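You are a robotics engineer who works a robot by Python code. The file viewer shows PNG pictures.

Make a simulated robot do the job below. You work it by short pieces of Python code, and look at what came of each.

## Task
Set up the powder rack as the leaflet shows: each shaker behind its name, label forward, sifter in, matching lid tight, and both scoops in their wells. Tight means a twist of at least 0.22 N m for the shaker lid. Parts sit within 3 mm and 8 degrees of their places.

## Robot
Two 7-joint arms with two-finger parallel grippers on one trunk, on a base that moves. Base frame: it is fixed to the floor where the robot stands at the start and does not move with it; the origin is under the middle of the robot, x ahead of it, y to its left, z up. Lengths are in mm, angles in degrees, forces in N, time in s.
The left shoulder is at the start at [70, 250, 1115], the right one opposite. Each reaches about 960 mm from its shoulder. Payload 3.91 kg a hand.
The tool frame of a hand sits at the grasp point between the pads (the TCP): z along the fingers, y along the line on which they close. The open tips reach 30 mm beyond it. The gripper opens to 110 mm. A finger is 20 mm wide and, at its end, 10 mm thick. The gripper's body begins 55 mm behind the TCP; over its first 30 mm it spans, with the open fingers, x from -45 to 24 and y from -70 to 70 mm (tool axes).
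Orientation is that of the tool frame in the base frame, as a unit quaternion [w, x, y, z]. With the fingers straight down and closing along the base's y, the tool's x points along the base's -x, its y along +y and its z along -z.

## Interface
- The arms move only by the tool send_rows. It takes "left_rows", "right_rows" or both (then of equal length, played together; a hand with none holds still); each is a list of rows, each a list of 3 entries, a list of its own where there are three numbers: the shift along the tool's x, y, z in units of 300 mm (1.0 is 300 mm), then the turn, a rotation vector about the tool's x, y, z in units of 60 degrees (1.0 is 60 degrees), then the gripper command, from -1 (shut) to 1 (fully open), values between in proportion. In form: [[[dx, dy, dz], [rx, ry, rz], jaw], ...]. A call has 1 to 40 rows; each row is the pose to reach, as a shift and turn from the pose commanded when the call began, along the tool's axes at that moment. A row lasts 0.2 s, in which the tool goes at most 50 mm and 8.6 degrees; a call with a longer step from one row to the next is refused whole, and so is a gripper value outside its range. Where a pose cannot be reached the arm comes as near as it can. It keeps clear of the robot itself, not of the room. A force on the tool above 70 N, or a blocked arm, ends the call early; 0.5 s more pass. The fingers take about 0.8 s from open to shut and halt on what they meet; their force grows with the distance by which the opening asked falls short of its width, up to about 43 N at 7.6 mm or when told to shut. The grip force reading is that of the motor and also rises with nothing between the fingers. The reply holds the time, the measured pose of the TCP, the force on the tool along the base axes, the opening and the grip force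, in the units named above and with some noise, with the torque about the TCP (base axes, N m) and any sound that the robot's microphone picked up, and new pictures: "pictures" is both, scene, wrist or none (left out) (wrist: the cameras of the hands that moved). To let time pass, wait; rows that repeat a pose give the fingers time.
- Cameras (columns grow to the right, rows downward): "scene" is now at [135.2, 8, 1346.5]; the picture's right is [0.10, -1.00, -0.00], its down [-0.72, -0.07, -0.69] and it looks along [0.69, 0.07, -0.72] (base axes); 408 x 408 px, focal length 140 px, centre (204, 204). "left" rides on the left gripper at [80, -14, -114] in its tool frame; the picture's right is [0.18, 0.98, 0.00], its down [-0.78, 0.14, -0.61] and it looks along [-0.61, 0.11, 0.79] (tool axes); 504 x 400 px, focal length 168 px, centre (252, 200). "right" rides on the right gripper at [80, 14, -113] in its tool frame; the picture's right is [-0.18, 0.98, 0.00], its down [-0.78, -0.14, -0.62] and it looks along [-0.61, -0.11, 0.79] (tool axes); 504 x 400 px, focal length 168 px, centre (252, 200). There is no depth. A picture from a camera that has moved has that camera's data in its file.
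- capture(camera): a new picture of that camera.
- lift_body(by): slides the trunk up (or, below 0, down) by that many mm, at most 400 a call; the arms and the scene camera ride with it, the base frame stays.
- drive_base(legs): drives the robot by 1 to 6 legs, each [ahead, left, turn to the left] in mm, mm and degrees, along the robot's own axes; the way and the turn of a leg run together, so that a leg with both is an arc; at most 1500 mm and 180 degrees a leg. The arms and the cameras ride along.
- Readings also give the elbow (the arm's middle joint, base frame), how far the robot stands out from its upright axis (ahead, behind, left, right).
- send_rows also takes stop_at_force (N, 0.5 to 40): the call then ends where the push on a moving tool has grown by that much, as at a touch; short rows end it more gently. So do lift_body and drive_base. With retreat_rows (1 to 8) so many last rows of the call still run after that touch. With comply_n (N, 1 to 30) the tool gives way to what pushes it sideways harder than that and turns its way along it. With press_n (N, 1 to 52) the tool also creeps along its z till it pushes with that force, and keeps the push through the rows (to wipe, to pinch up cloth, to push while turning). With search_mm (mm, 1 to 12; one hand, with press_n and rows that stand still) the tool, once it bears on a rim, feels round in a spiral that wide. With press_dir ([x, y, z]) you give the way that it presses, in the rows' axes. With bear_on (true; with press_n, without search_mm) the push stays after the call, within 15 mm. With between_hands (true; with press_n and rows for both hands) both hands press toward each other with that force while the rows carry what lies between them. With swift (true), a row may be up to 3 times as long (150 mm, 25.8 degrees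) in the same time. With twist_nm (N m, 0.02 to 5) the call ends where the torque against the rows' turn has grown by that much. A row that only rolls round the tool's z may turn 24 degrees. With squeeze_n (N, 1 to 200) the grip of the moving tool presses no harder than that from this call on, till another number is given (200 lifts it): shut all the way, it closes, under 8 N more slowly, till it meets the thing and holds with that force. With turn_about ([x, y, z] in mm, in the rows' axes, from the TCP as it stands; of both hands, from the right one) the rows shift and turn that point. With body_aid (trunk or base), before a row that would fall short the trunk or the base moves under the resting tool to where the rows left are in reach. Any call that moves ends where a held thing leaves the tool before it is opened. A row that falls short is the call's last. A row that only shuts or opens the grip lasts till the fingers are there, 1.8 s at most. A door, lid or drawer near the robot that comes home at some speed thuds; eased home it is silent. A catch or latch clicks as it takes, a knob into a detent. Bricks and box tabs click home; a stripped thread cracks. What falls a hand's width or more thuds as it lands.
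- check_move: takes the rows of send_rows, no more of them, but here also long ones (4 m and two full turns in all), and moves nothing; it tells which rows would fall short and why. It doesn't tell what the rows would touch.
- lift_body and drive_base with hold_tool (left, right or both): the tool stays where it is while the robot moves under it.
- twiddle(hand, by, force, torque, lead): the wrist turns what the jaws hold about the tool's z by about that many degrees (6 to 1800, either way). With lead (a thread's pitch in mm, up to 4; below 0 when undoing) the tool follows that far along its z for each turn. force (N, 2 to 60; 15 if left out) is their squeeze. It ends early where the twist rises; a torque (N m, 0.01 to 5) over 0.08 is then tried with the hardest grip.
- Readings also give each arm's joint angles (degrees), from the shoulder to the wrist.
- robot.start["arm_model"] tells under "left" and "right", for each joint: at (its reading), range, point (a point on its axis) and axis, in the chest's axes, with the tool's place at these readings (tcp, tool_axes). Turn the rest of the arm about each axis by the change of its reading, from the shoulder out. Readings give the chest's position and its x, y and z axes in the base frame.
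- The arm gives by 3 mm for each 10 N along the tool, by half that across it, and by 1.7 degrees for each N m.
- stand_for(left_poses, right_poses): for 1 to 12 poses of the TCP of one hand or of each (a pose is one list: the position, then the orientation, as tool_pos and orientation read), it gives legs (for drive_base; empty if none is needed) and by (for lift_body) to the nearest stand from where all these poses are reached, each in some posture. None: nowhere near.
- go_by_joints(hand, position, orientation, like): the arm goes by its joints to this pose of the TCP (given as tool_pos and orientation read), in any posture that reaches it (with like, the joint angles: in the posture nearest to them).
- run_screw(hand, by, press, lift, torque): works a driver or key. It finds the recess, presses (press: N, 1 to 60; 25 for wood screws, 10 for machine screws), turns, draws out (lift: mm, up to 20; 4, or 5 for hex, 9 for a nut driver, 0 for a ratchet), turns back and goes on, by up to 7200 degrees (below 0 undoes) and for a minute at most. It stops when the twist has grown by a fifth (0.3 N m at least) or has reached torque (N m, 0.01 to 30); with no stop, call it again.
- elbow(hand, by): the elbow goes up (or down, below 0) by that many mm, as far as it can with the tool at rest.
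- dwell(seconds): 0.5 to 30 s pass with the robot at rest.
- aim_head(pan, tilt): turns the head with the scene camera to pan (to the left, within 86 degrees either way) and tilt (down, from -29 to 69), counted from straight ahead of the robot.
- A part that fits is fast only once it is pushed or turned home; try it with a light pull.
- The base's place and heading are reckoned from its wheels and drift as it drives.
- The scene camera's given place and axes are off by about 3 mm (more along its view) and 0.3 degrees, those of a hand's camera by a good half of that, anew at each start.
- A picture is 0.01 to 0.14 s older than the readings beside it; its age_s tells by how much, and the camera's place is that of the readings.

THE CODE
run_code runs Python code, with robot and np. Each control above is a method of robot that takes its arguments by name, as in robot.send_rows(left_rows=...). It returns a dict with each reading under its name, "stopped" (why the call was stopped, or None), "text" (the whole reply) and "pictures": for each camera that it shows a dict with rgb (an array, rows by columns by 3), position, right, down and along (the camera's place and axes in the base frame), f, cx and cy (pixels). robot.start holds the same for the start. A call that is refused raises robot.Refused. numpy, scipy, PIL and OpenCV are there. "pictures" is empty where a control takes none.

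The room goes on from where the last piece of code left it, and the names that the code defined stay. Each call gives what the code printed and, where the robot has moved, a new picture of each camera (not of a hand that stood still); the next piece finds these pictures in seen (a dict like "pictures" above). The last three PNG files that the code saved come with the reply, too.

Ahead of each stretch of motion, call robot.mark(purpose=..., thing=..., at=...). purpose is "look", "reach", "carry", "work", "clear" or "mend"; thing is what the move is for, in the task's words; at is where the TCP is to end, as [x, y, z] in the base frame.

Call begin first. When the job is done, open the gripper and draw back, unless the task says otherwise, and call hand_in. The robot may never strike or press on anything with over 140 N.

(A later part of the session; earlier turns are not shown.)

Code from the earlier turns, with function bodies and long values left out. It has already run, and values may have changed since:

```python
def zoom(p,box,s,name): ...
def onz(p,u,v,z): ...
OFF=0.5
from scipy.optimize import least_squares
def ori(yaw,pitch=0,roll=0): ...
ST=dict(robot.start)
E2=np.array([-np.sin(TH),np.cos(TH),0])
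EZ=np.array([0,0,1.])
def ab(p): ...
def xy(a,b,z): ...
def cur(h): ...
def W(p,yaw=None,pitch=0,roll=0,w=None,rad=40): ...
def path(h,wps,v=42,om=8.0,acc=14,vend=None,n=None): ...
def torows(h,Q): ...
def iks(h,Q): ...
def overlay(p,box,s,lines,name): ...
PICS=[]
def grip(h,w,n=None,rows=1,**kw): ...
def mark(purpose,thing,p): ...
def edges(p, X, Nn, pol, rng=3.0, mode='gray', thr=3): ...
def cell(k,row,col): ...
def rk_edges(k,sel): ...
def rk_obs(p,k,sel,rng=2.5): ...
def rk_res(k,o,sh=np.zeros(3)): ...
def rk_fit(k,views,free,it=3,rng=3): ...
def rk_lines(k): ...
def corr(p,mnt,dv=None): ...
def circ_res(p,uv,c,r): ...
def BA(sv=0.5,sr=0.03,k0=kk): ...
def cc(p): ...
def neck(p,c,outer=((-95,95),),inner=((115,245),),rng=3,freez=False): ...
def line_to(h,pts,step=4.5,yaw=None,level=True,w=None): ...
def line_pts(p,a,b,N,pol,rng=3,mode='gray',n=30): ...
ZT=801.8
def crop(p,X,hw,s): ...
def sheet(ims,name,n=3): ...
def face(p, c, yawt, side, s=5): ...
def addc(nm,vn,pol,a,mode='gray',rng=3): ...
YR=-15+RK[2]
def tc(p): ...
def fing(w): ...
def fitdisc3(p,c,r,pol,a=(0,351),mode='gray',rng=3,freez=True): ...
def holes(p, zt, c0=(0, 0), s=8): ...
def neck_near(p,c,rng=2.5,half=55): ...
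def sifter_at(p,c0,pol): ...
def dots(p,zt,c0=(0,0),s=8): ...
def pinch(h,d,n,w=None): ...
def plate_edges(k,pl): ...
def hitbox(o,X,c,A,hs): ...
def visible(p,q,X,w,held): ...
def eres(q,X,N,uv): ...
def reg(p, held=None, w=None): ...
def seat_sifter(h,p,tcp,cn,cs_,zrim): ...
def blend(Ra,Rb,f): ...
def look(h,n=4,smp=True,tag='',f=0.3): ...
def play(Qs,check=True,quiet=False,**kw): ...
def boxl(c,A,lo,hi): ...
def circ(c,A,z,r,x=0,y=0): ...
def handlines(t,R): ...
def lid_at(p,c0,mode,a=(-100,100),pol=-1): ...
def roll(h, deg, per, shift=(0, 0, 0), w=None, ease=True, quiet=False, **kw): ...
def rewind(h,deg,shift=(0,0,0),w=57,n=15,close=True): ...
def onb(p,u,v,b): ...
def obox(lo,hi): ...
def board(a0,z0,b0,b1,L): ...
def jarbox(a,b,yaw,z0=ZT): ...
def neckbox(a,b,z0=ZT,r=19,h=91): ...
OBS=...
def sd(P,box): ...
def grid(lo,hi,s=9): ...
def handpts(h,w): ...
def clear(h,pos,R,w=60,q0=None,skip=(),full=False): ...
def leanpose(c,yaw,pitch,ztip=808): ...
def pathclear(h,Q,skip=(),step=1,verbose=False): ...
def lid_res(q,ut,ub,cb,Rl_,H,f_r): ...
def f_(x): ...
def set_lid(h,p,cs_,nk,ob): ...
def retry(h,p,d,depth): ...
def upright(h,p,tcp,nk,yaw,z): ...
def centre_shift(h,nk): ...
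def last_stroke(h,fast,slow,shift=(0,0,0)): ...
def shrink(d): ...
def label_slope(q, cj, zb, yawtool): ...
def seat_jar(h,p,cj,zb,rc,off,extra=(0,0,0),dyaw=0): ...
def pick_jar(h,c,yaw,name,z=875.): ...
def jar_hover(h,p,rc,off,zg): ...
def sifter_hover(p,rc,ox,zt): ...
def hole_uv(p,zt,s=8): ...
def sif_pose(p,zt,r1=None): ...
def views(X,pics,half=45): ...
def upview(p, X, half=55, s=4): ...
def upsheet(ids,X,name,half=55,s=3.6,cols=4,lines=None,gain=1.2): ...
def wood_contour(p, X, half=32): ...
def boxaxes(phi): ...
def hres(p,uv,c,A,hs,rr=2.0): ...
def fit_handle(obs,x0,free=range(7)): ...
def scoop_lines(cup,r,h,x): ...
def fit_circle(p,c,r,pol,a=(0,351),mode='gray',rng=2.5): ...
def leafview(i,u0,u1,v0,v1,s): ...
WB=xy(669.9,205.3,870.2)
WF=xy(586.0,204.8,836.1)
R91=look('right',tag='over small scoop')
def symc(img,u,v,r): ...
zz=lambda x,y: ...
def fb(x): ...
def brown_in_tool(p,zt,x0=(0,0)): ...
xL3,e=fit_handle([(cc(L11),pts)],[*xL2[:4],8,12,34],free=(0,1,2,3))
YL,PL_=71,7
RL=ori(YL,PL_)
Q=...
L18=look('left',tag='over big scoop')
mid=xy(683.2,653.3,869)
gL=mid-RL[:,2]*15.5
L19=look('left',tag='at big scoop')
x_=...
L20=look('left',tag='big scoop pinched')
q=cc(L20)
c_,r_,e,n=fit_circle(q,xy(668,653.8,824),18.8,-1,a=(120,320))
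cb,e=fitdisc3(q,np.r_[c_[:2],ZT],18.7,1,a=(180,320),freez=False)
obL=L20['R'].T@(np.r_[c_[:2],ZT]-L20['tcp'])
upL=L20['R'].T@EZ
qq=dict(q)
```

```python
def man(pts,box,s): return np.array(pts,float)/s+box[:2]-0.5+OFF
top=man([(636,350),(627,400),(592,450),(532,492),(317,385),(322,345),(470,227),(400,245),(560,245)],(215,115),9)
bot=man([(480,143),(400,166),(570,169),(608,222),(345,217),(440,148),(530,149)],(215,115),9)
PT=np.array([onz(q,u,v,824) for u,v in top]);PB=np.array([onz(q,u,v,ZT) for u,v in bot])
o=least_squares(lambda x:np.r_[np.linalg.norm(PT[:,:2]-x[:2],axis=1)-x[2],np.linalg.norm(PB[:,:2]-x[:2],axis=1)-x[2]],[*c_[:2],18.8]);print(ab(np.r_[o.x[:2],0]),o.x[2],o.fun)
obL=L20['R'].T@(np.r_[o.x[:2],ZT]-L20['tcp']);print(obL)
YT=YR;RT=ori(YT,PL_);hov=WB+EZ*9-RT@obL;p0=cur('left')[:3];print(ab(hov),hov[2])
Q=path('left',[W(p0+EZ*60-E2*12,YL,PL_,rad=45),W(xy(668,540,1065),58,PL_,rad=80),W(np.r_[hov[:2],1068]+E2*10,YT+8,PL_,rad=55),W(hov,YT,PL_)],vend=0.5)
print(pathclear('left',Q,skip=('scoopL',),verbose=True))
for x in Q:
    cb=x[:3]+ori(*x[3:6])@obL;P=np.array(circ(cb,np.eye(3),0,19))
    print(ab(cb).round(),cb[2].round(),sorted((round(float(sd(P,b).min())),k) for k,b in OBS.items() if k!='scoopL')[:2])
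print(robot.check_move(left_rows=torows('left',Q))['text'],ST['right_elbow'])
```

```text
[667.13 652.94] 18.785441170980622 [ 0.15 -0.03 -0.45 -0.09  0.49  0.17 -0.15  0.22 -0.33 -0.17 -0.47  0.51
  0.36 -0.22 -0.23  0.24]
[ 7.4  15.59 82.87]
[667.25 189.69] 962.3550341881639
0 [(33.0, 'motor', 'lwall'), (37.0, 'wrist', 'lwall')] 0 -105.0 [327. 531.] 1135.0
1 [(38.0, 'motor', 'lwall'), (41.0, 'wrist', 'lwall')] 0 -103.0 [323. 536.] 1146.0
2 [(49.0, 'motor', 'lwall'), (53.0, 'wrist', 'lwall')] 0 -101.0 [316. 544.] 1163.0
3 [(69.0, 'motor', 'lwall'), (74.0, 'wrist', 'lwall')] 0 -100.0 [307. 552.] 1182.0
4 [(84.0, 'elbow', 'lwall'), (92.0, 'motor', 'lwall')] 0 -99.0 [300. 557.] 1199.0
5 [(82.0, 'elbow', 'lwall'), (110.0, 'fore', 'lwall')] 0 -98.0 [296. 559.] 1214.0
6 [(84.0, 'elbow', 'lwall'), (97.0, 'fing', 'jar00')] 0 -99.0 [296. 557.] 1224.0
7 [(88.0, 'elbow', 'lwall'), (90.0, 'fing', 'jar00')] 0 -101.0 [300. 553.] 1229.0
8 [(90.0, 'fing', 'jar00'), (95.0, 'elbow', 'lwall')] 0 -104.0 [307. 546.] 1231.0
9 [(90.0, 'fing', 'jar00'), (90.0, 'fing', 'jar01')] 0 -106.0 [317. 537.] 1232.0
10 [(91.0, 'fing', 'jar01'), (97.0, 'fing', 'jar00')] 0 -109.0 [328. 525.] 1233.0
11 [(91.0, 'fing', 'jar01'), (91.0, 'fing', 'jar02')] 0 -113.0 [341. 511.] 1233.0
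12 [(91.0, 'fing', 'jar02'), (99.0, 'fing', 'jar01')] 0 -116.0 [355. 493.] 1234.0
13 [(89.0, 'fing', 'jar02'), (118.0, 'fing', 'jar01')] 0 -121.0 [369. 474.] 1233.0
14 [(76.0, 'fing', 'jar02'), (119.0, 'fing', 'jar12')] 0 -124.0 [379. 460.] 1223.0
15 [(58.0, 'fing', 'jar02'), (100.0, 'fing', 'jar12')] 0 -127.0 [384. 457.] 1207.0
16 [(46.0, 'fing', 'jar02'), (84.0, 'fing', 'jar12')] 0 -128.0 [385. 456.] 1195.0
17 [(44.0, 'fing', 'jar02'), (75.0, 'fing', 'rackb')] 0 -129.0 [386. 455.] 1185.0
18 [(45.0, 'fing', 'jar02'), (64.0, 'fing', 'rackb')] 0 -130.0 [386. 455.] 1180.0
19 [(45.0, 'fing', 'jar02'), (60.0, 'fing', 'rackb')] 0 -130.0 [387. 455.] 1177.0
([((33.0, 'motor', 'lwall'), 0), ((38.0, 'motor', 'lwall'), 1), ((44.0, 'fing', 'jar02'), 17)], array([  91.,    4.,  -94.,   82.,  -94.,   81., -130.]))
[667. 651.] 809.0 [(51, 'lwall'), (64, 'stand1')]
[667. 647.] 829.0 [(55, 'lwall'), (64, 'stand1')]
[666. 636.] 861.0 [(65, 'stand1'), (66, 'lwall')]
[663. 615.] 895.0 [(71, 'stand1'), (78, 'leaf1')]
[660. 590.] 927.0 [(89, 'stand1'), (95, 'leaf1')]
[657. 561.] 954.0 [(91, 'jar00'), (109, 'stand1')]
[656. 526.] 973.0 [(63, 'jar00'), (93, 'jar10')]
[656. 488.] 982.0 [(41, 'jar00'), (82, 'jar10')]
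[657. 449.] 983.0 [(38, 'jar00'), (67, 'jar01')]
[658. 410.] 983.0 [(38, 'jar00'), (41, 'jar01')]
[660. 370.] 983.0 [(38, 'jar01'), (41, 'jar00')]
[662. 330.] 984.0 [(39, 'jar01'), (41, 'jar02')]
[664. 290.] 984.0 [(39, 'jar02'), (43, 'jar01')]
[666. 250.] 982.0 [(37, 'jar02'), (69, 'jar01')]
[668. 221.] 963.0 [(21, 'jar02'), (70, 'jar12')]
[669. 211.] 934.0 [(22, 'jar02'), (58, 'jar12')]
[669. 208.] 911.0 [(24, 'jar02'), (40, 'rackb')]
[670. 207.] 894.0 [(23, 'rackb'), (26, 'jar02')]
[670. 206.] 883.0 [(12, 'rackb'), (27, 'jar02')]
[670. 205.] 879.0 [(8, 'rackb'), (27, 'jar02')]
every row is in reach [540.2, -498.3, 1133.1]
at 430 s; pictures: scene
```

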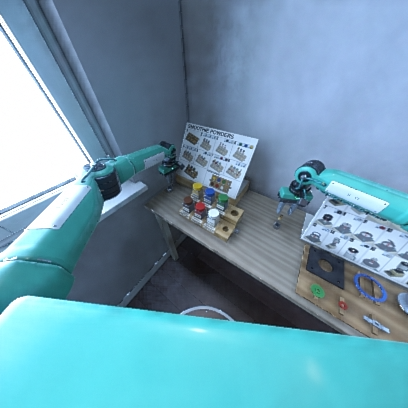

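```python
QL=Q
YS=10.5;gS=xy(774.4,13.2,884.5)
mark('reach','small scoop',gS)
play({'right':path('right',[W(gS,YS,w=28)],v=18,acc=7)})
R92=look('right',tag='at small scoop');q=cc(R92)
x_,e=fit_handle([(q,wood_contour(q,xy(774.4,13.2,875),18))],[774.3,13.2,869,25,8,12,34],free=(0,1));print(x_,e,R92['R'].T@(xy(*x_[:3])-R92['tcp']))
c_,r_,e,n=fit_circle(q,xy(765,8.3,820),14.8,-1,a=(80,330));print('cup',ab(c_),round(r_,2),round(e,2),n,R92['R'].T@(c_-R92['tcp']))
overlay(q,(200,110,310,220),8,scoop_lines(np.r_[c_[:2],ZT],r_,18.2,x_),'/tmp/a.png')
```

```text
t 432.0 stopped: None
  right [ 751.6 -189.   883.3] err [ 0.17 -1.32 -1.2 ] [ 0.25 -0.21  0.05] w 28.2 g 0.1 F [0.8, 0.0, 0.7] T [0.03, -0.02, -0.01] 
    q [76.6, 54.8, -85.9, 99.5, -99.0, 84.1, -131.4] elbow ab [ 648.14 -338.28] 1115.1
  >> right joints allow a turn about the tool's z of: [300.0, -40.0]
  exact right ab [774.99  11.35] 883.5 ypr [10.6   0.15  0.16] vs cmd [ 0.09 -1.95 -0.97] [ 0.19 -0.12  0.1 ]
[773.39  11.63 869.    25.     8.    12.    34.  ] 0.20151321389172328 [ 1.36  0.91 14.53]
cup [764.89   7.05] 14.68 0.07 40 [11.13  0.31 63.5 ]
at 432 s; pictures: scene, right, a.png
```

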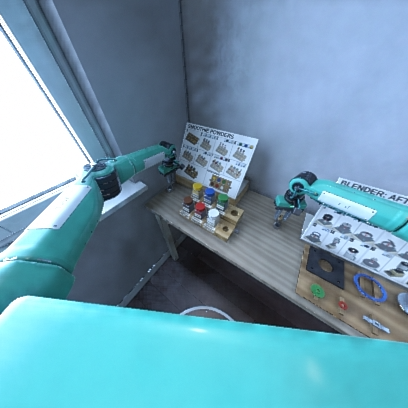

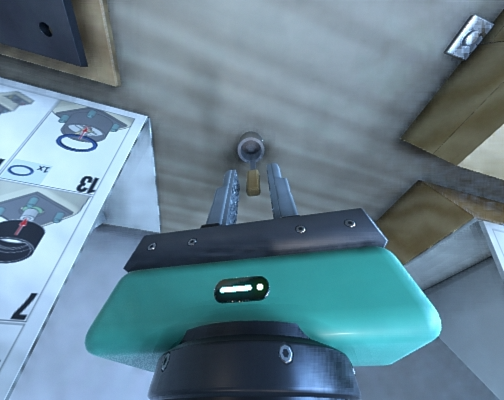

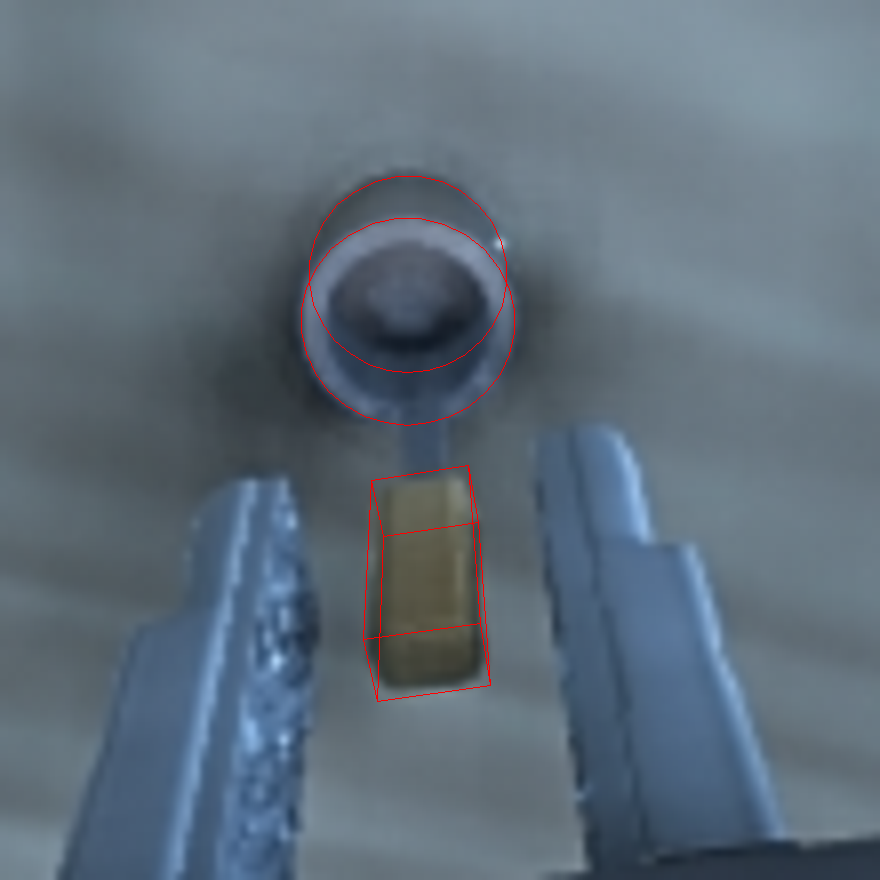

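```python
pinch('right',R92['R'][:,1]*0.4,22)
R93=look('right',tag='small scoop pinched');q=cc(R93)
c_,r_,e,n=fit_circle(q,xy(765,7.5,820),14.8,-1,a=(100,290));print('cup',ab(c_),round(r_,2),round(e,2),n,R93['R'].T@(c_-R93['tcp']))
# rim height from the earlier views
vs=[PICS[i] for i in (74,68,62,7,6,11)]+[R91,R92]
for hz in (818,820,822,824):
    C=np.array([np.r_[ab(x[0]),x[1]] for x in (fit_circle(cc(p),xy(764.5,7.8,hz),14.7,-1,a=(60,330)) for p in vs)]);print(hz,C.mean(0),C.std(0),C[:,0])
overlay(q,(215,115,295,195),11,[circ(np.r_[c_[:2],ZT],np.eye(3),h_,r_) for h_ in (0,18.2)],'/tmp/a.png');zoom(q,(215,115,295,195),11,'/tmp/b.png')
```

```text
t 433.5 stopped: None
  right [ 751.4 -188.6  883. ] err [-0.05  0.63 -0.53] [0.29 0.07 0.03] w 11.4 g 19.1 F [0.2, 1.4, 0.5] T [0.01, 0.04, 0.0] 
    q [76.5, 54.7, -85.9, 99.3, -98.7, 84.2, -131.5] elbow ab [ 651.   -338.13] 1114.8
  >> right joints allow a turn about the tool's z of: [300.0, -40.0]
  exact right ab [775.48  12.75] 884.2 ypr [10.62 -0.09  0.36] vs cmd [0.91 0.84 0.7 ] [0.28 0.19 0.09]
cup [766.01   8.56] 14.9 0.07 40 [10.25 -0.09 64.25]
818 [765.13   7.45  14.93] [0.84 1.04 0.1 ] [765.05 765.3  764.15 765.75 765.89 763.42 765.84 765.66]
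820 [764.7    7.57  14.76] [0.53 0.84 0.09] [764.71 764.94 763.98 764.87 765.28 763.68 765.21 764.89]
822 [764.26   7.69  14.59] [0.32 0.71 0.09] [764.38 764.59 763.81 763.99 764.68 763.95 764.59 764.11]
824 [763.83   7.8   14.42] [0.39 0.69 0.1 ] [764.04 764.23 763.64 763.11 764.08 764.21 763.96 763.33]
at 434 s; pictures: scene, right, a.png, b.png
```

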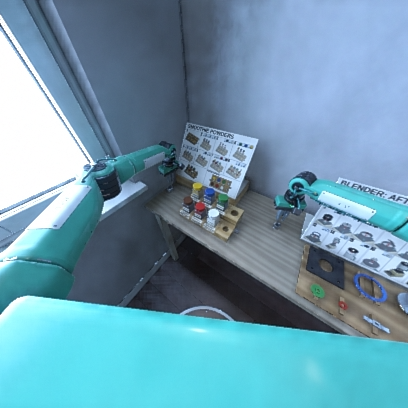

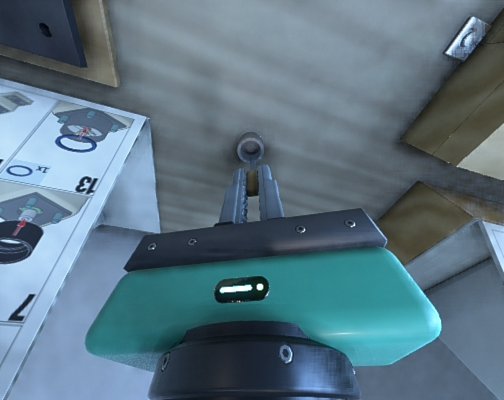

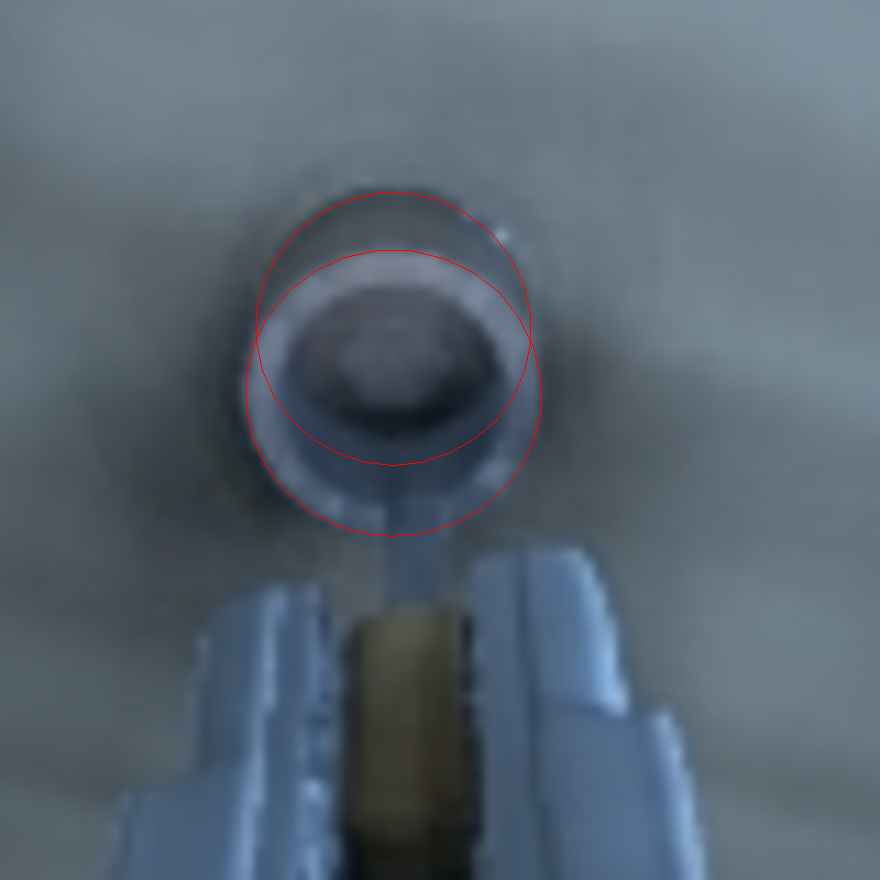

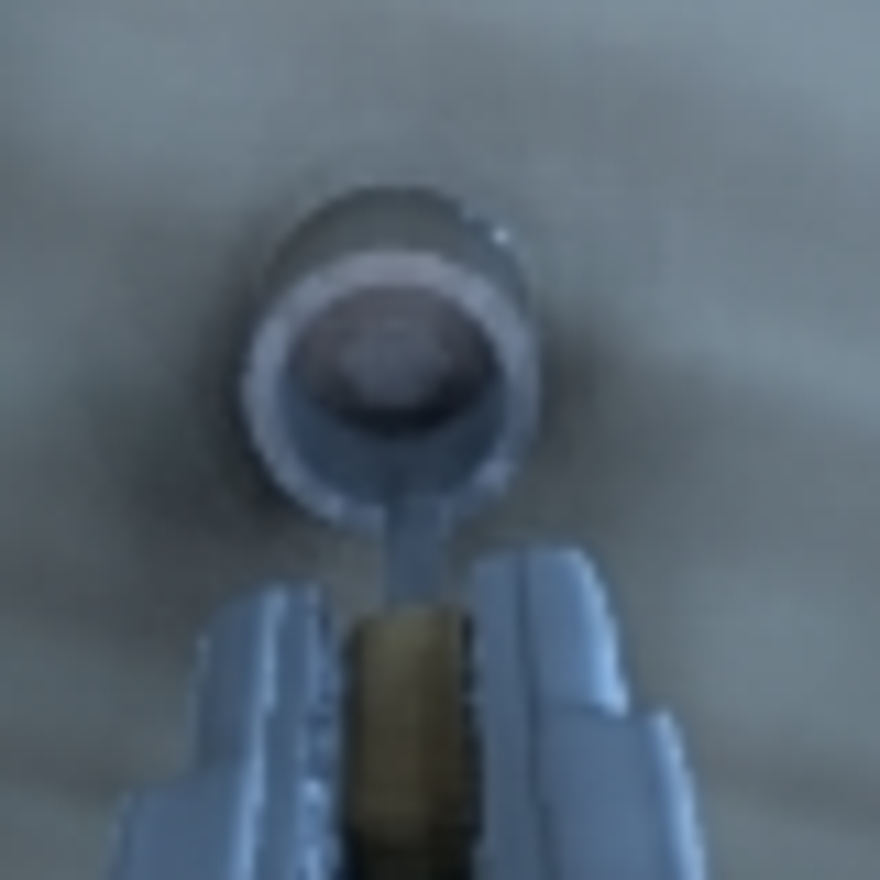

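```python
t_=tc(R93);zr=61.3
th=np.radians(np.r_[np.linspace(-140,140,57)]);X=np.c_[11.2+14.5*np.cos(th),14.5*np.sin(th),np.full(57,zr)];N=np.c_[np.cos(th),np.sin(th),np.zeros(57)]
def cup_in_tool(p):
    t_=tc(p);uv,k=edges(t_,X,N,-1,2,'gray',thr=2);Y=np.array([onz(t_,u,v,zr) for u,v in uv])
    o=least_squares(lambda x:np.linalg.norm(Y[:,:2]-x[:2],axis=1)-x[2],[11,0,14.5],loss='soft_l1',f_scale=.15);return o.x,np.median(np.abs(o.fun)),len(Y)
cx_=cup_in_tool(R93);print(cx_)
upS=R93['R'].T@EZ;obS=np.r_[cx_[0][:2],zr]-upS*20.5;print(obS,upS)
YF=YR-90;RF=ori(YF);hov=WF+EZ*9-RF@obS;p0=cur('right')[:3];print(ab(hov),hov[2])
Q=path('right',[W(p0+EZ*70,YS-6,rad=50),W(xy(650,120,985),-62,rad=70),W(np.r_[hov[:2],970],YF,rad=35),W(hov,YF)],vend=0.5)
print(pathclear('right',Q,skip=('scoopS',)))
print([sorted((round(float(sd(np.array(circ(x[:3]+ori(*x[3:6])@obS,np.eye(3),0,15)),b).min())),k) for k,b in OBS.items() if k!='scoopS')[0] for x in Q])
print(iks('right',Q)[:,6].round())
```

```text
(array([11.55,  0.11, 14.55]), np.float64(0.08161391170238552), 57)
[11.51 -0.02 81.8 ] [ 0.    0.01 -1.  ]
[586.09 193.29] 926.8995653609991
([((34.0, 'fing', 'rackb'), 19), ((37.0, 'fing', 'rackb'), 18), ((47.0, 'fing', 'rackb'), 17)], array([ 81.,  29., -87., 108., -98.,  91.,  18.]))
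[(96, 'leaf2'), (97, 'leaf2'), (107, 'leaf2'), (125, 'leaf2'), (117, 'rackb'), (102, 'rackb'), (88, 'rackb'), (75, 'rackb'), (63, 'rackb'), (52, 'rackb'), (42, 'rackb'), (33, 'rackb'), (27, 'rackb'), (24, 'rackb'), (23, 'rackb'), (26, 'rackb'), (24, 'rackb'), (23, 'rackf'), (12, 'rackf'), (8, 'rackf')]
[-131. -129. -122. -112. -101.  -90.  -79.  -68.  -57.  -47.  -36.  -26.
  -16.   -6.    3.   11.   16.   18.   18.   18.]
at 434 s; pictures: none, as the robot has not moved
```

```python
mark('carry','small scoop into the front well',hov-EZ*32)
play({'right':Q})
R94=look('right',tag='small scoop over well');q,tcp,R_=reg(R94,'disc')
cx_=cup_in_tool(R94);print(cx_)
cs_=tcp+R_@obS;print('cup',ab(cs_),cs_[2],'well',ab(WF))
overlay(q,(215,110,295,190),11,[circ(WF,np.eye(3),0,15.1),circ(cs_,np.eye(3),0,14.55),circ(cs_,np.eye(3),20.5,14.55)],'/tmp/a.png');zoom(q,(215,110,295,190),11,'/tmp/b.png')
```

```text
t 438.0 stopped: None
  right [614.1  37.  926.4] err [-2.05  1.99 -0.5 ] [0.43 0.19 0.42] w 11.4 g 19.3 F [0.5, 0.0, -1.1] T [0.0, -0.01, 0.03] 
    q [78.6, 29.5, -84.7, 109.8, -99.7, 92.6, 18.1] elbow ab [ 679.89 -166.61] 1102.2
  >> right joints allow a turn about the tool's z of: [160.0, -190.0]
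  exact right ab [583.77 194.44] 927.1 ypr [-104.27   -0.46   -0.2 ] vs cmd [-1.94  1.72  0.16] [0.49 0.08 0.37]
  reg ab [0.24 0.01] -0.71 [-0.02 -0.01  0.04] 58 0.16
(array([11.52,  0.26, 14.56]), np.float64(0.1366947544132202), 50)
cup [583.64 206.55] 844.6605979342113 well [586.  204.8]
at 438 s; pictures: scene, right, a.png, b.png
```

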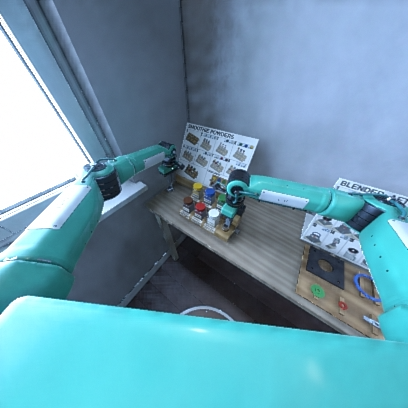

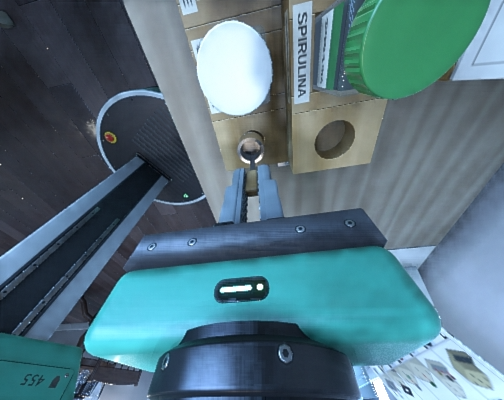

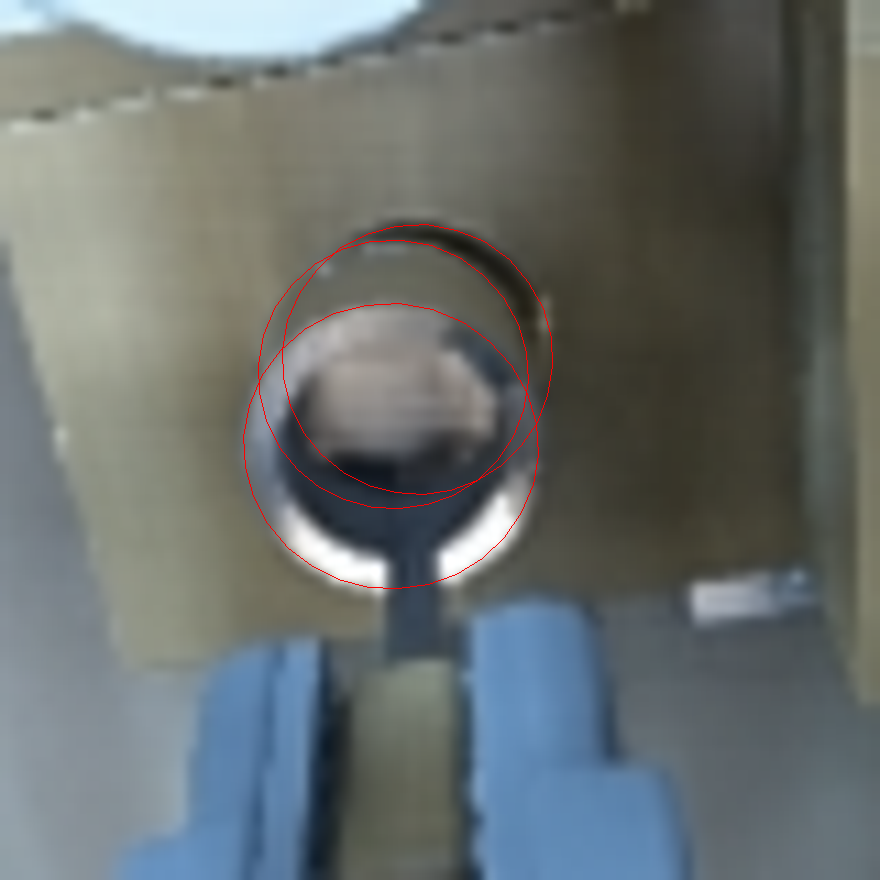

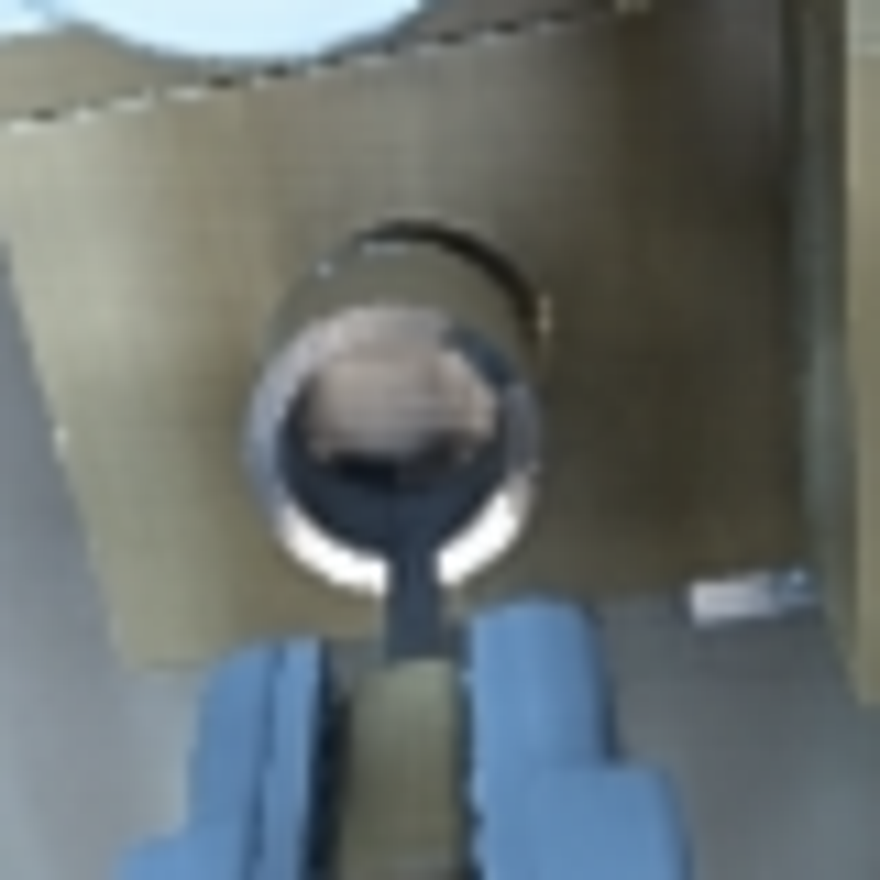

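```python
obS=np.array([11.5,0.1,81.8]);wf=xy(585.8,205.0,836.1)
d=wf-cs_;d[2]=0
play({'right':line_to('right',[R94['tcp']+d*0.9-EZ*5],step=3,level=True,yaw=YF)})
R95=look('right',tag='small scoop low');q,tcp,R_=reg(R95,'disc');cs_=tcp+R_@obS;print('cup',ab(cs_),cs_[2],'well',ab(wf))
overlay(q,(215,110,295,190),11,[circ(wf,np.eye(3),0,15.1),circ(cs_,np.eye(3),0,14.55),circ(cs_,np.eye(3),20.5,14.55)],'/tmp/a.png');zoom(q,(215,110,295,190),11,'/tmp/b.png')
```

```text
t 438.8 stopped: None
  right [615.3  36.2 921.9] err [-0.42  1.32 -0.16] [-0.25 -0.05 -0.15] w 11.4 g 19.7 F [0.8, -0.3, -0.6] T [0.0, 0.03, -0.02] 
    q [78.3, 29.5, -85.0, 109.4, -100.2, 92.6, 18.4] elbow ab [ 682.18 -167.03] 1104.5
  >> right joints allow a turn about the tool's z of: [160.0, -190.0]
  exact right ab [584.77 193.09] 922.1 ypr [-104.69    0.15    0.08] vs cmd [-0.9   0.28  0.07] [-0.17 -0.04 -0.05]
  reg ab [1.05 0.58] -0.04 [ 0.02 -0.01 -0.03] 56 0.11
cup [585.97 205.04] 840.2266493100984 well [585.8 205. ]
at 439 s; pictures: scene, right, a.png, b.png
```

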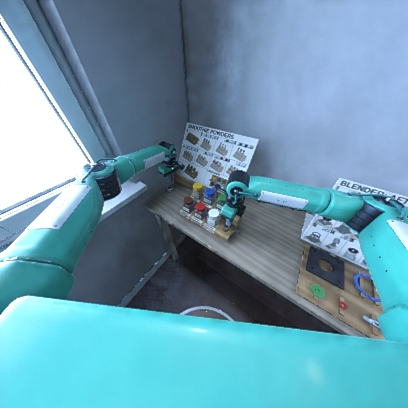

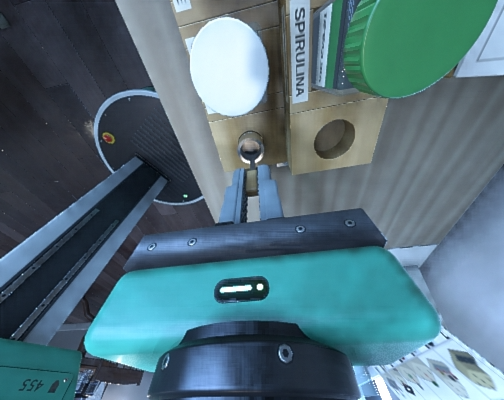

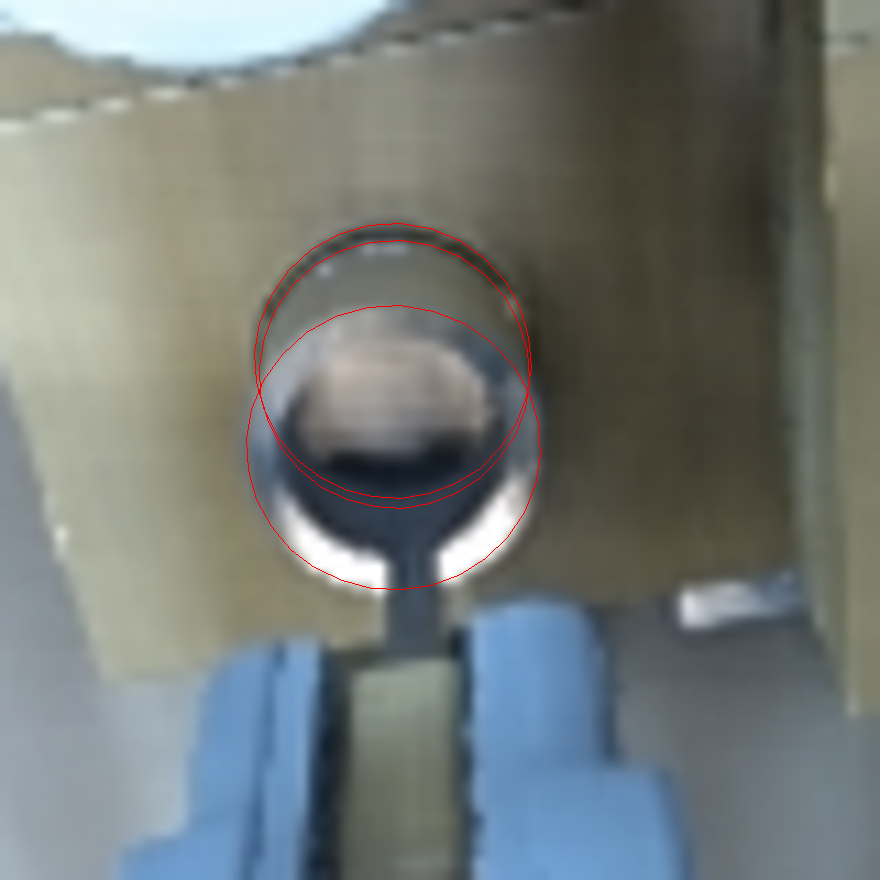

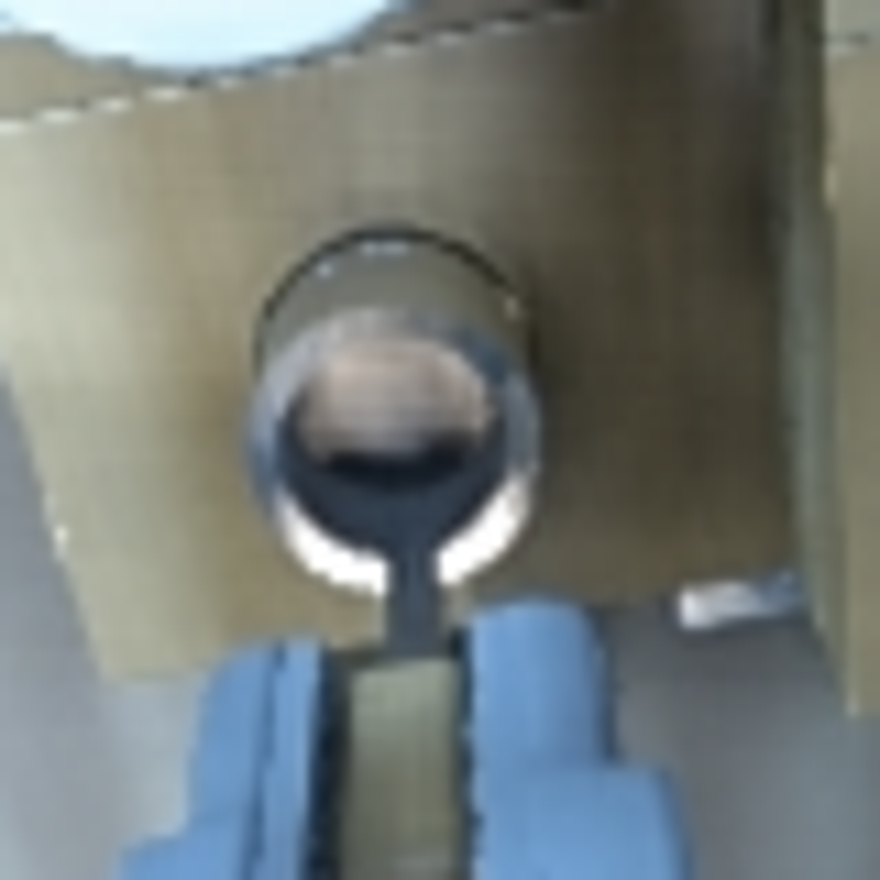

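```python
t0=R95['tcp']
r=play({'right':line_to('right',[t0-EZ*7.5,t0-EZ*36],step=3.8,level=False)},stop_at_force=4)
R96=look('right',tag='small scoop in');q,tcp,R_=reg(R96,'disc');cs_=tcp+R_@obS;print('cup',ab(cs_),cs_[2],'depth',836.1-cs_[2])
zoom(q,(205,105,305,205),9,'/tmp/b.png')
```

```text
t 441.1 stopped: stopped in row 9 (right hand): the force on the tool changed by as much as was asked; the commanded pose now lies on the row's line, as far along as the tool got
  right [614.6  35.7 894.6] err [0. 0. 0.] [-0.11  0.03 -0.14] w 11.4 g 19.4 F [0.6, -0.6, 0.1] T [-0.01, 0.01, -0.02] 
    q [76.2, 29.4, -86.5, 108.6, -102.7, 90.7, 17.8] elbow ab [ 677.78 -165.31] 1087.3
  >> right joints allow a turn about the tool's z of: [160.0, -190.0]
  >> stopped in row 9 (right hand): the force on the tool changed by as much as was asked; the commanded pose now lies on the row's line, as far along as the tool got
  exact right ab [586.37 192.03] 895.6 ypr [-104.7     0.1     0.01] vs cmd [ 1.49 -1.98  0.96] [-0.05  0.03 -0.04]
  reg ab [0.3  1.19] -0.39 [0.01 0.01 0.01] 48 0.18
cup [586.71 204.59] 813.3460535919422 depth 22.7539464080578
at 441 s; pictures: scene, right, b.png
```

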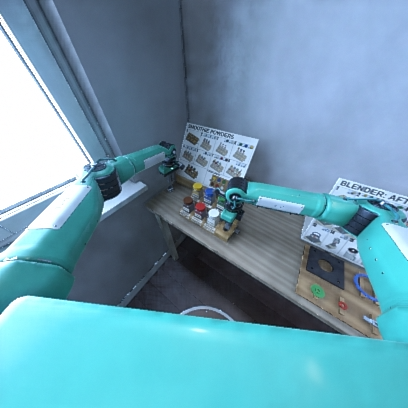

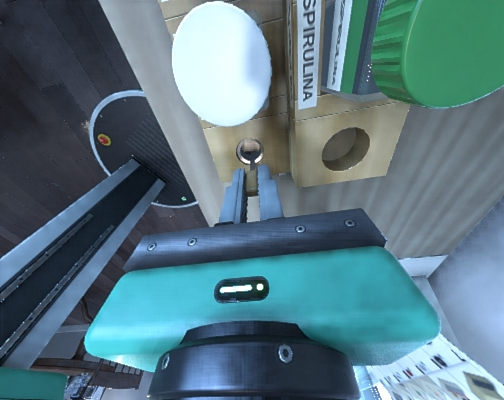

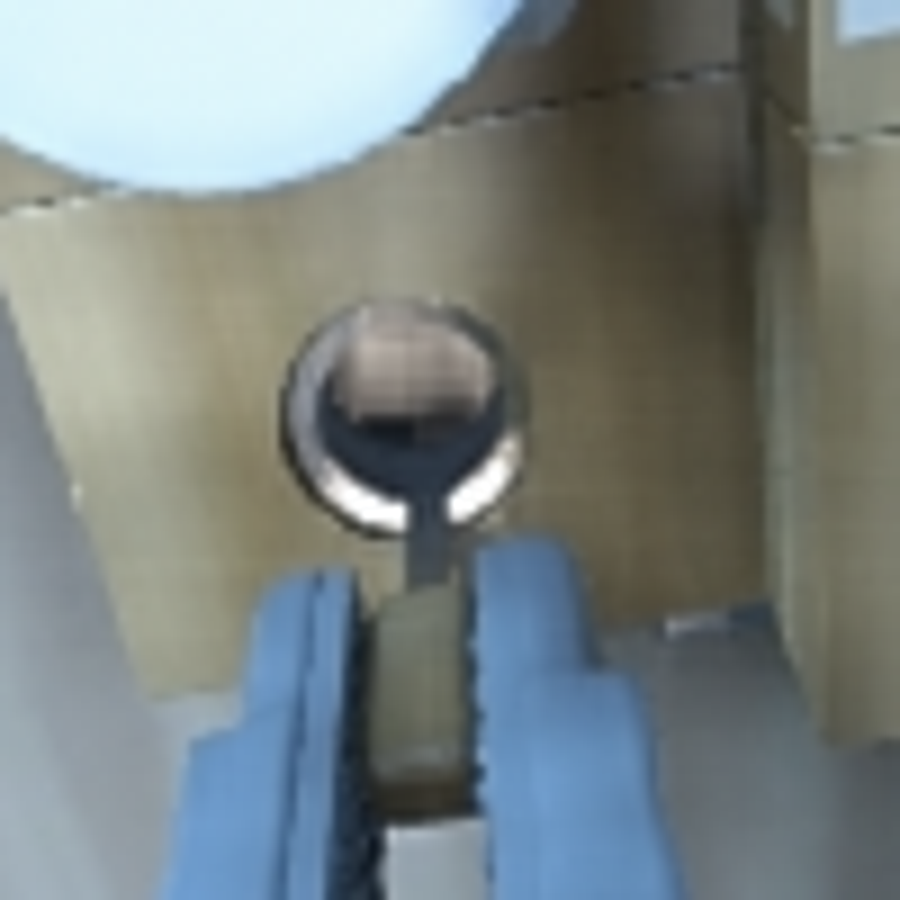

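```python
rest=xy(570,-30,1020);p0=cur('right')[:3]
mark('clear','small scoop in the front well',rest)
grip('right',34)
R97=look('right',tag='small scoop released');q,tcp,R_=reg(R97)
c_,r_,e,n=fit_circle(q,xy(586.3,204.7,833.5),14.5,-1,a=(190,350));print('cup',ab(c_),round(r_,2),round(e,2),n)
zoom(q,(205,105,305,205),9,'/tmp/b.png')
Q=path('right',[W(cur('right')[:3]+EZ*85,YF,w=34,rad=35),W(rest,YF+15,w=60)])
OBS['scoopS']=(xy(586,199,855),OBS['jar11'][1],np.array([15,15,43.]))
print(pathclear('right',Q,skip=('scoopS',),verbose=True))
print([(ab(x[:3]).round(1),x[2].round()) for x in Q[:5]])
```

```text
t 441.7 stopped: None
  right [614.7  35.8 894.8] err [-1.39  2.08 -0.76] [-0.09  0.03 -0.13] w 34.6 g 0.1 F [-0.5, -0.2, 0.2] T [-0.02, 0.02, -0.03] 
    q [76.2, 29.4, -86.5, 108.5, -102.6, 90.8, 17.8] elbow ab [ 677.78 -165.31] 1087.3
  >> right joints allow a turn about the tool's z of: [160.0, -190.0]
  exact right ab [586.43 192.22] 895.7 ypr [-104.7     0.14   -0.02] vs cmd [0.1  0.17 0.15] [-0.06  0.06 -0.04]
  reg ab [0.32 1.01] -0.79 [ 0.01 -0.02  0.03] 57 0.17
cup [586.4  204.13] 14.3 0.07 38
0 [(11.0, 'fing', 'rackb'), (36.0, 'fing', 'rackf')] 0 17.0 [ 677. -167.] 1091.0
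1 [(25.0, 'fing', 'rackb'), (48.0, 'body', 'jar02')] 0 17.0 [ 679. -166.] 1101.0
2 [(52.0, 'fing', 'jar12'), (57.0, 'fing', 'rackb')] 0 18.0 [ 682. -165.] 1118.0
3 [(82.0, 'fing', 'jar02'), (85.0, 'fing', 'rackb')] 0 17.0 [ 684. -190.] 1132.0
4 [(99.0, 'fing', 'rackb'), (120.0, 'fing', 'jar02')] 0 14.0 [ 681. -229.] 1135.0
5 [(124.0, 'fing', 'rackb'), (151.0, 'fing', 'rackf')] 0 11.0 [ 675. -270.] 1140.0
6 [(154.0, 'fing', 'rackb'), (175.0, 'elbow', 'leaf2')] 0 7.0 [ 663. -311.] 1145.0
7 [(181.0, 'fing', 'rackb'), (190.0, 'elbow', 'leaf2')] 0 3.0 [ 649. -346.] 1150.0
8 [(201.0, 'fing', 'rackb'), (202.0, 'elbow', 'leaf2')] 0 -1.0 [ 637. -371.] 1153.0
9 [(211.0, 'elbow', 'leaf2'), (213.0, 'fing', 'rackb')] 0 -3.0 [ 628. -387.] 1155.0
10 [(214.0, 'elbow', 'leaf2'), (218.0, 'fing', 'rackb')] 0 -4.0 [ 625. -392.] 1156.0
([((11.0, 'fing', 'rackb'), 0), ((25.0, 'fing', 'rackb'), 1), ((52.0, 'fing', 'jar12'), 2)], array([ 84.,  64., -75., 136., -85.,  98.,  -4.]))
[(array([586.4, 192.2]), np.float64(903.0)), (array([586.4, 192.2]), np.float64(923.0)), (array([586.3, 191.2]), np.float64(957.0)), (array([584.4, 164.7]), np.float64(985.0)), (array([581.4, 124.6]), np.float64(993.0))]
at 442 s; pictures: scene, right, b.png
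```

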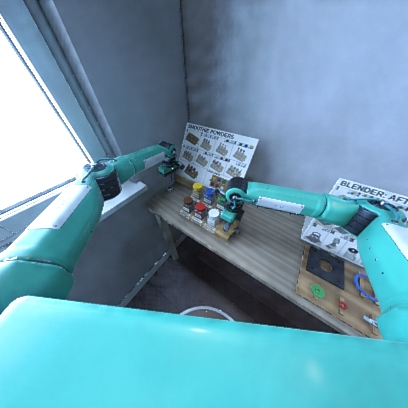

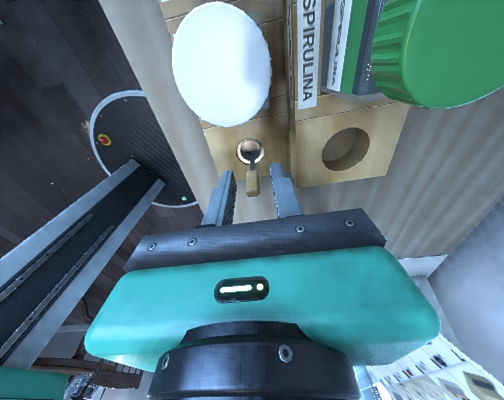

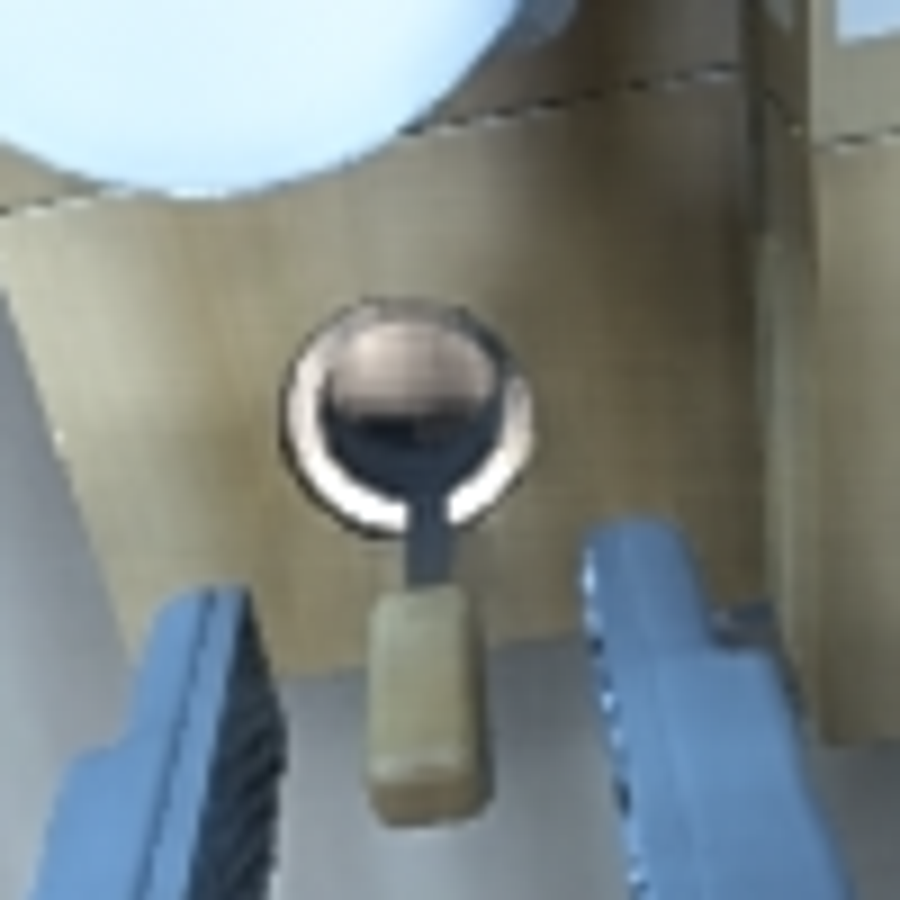

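```python
x_,e=fit_handle([(q,man([(372,620),(380,597),(420,587),(460,585),(474,605),(483,690),(492,770),(488,805),(470,820),(430,825),(392,827),(373,810),(366,765),(368,690)],(205,105),9))],[586.3,193,880.5,-90,8,12,34],free=(0,1));print(x_,e,'bearing',np.degrees(np.arctan2(*(x_[:2]-ab(c_))[::-1])))
rest=xy(575,-55,1020)
mark('clear','small scoop in the front well',rest)
play({'right':path('right',[W(cur('right')[:3]+EZ*85,YF,w=34,rad=35),W(rest,YF+15,w=60)])})
YT=YR;RT=ori(YT,PL_);hov=WB+EZ*9-RT@obL;p0=cur('left')[:3]
Q=path('left',[W(p0+EZ*60-E2*12,YL,PL_,rad=45),W(xy(668,540,1065),58,PL_,rad=80),W(np.r_[hov[:2],1068]+E2*6,YT+8,PL_,rad=55),W(hov,YT,PL_)],vend=0.5)
mark('carry','big scoop into the back well',hov-EZ*32)
play({'left':Q})
L21=look('left',tag='big scoop over well');q,tcp,R_=reg(L21,'disc')
cs_=tcp+R_@obL;print('cup',ab(cs_),cs_[2],'well',ab(WB))
overlay(q,(220,105,315,200),9,[circ(WB,np.eye(3),0,19.5),circ(cs_,np.eye(3),0,18.8),circ(cs_,np.eye(3),22.2,18.8)],'/tmp/a.png');zoom(q,(220,105,315,200),9,'/tmp/b.png')
```

```text
[586.95 194.02 880.5  -90.     8.    12.    34.  ] 0.28397015097664435 bearing -86.88188114173657
t 444.7 stopped: None
  right [ 540.5 -202.9 1018.8] err [-0.67 -0.95 -1.2 ] [ 0.16 -0.16 -0.04] w 59.4 g 0.0 F [-0.5, 0.2, 0.1] T [0.03, -0.01, -0.03] 
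    q [81.2, 69.2, -73.5, 138.6, -86.2, 97.6, -6.8] elbow ab [ 604.98 -422.93] 1159.4
  >> right joints allow a turn about the tool's z of: [180.0, -160.0]
t 449.8 stopped: None
  left [692.5  11.7 965.2] err [-1.11  1.17  2.84] [0.22 0.15 0.14] w 8.4 g 24.7 F [-0.1, 0.1, -1.3] T [0.04, -0.02, -0.01] 
    q [90.1, 4.1, -94.1, 83.5, -95.0, 81.6, -129.1] elbow ab [384.91 458.65] 1182.3
  >> left joints allow a turn about the tool's z of: [40.0, -300.0]
  exact left ab [665.45 190.67] 963.0 ypr [-14.58   6.71   0.06] vs cmd [-1.49  1.41  0.6 ] [0.13 0.26 0.06]
  reg ab [-0.13 -0.66] 0.88 [ 0.03 -0.04 -0.02] 144 0.15
cup [667.64 205.77] 880.7461997937504 well [669.9 205.3]
at 450 s; pictures: scene, right, left, a.png, b.png
```

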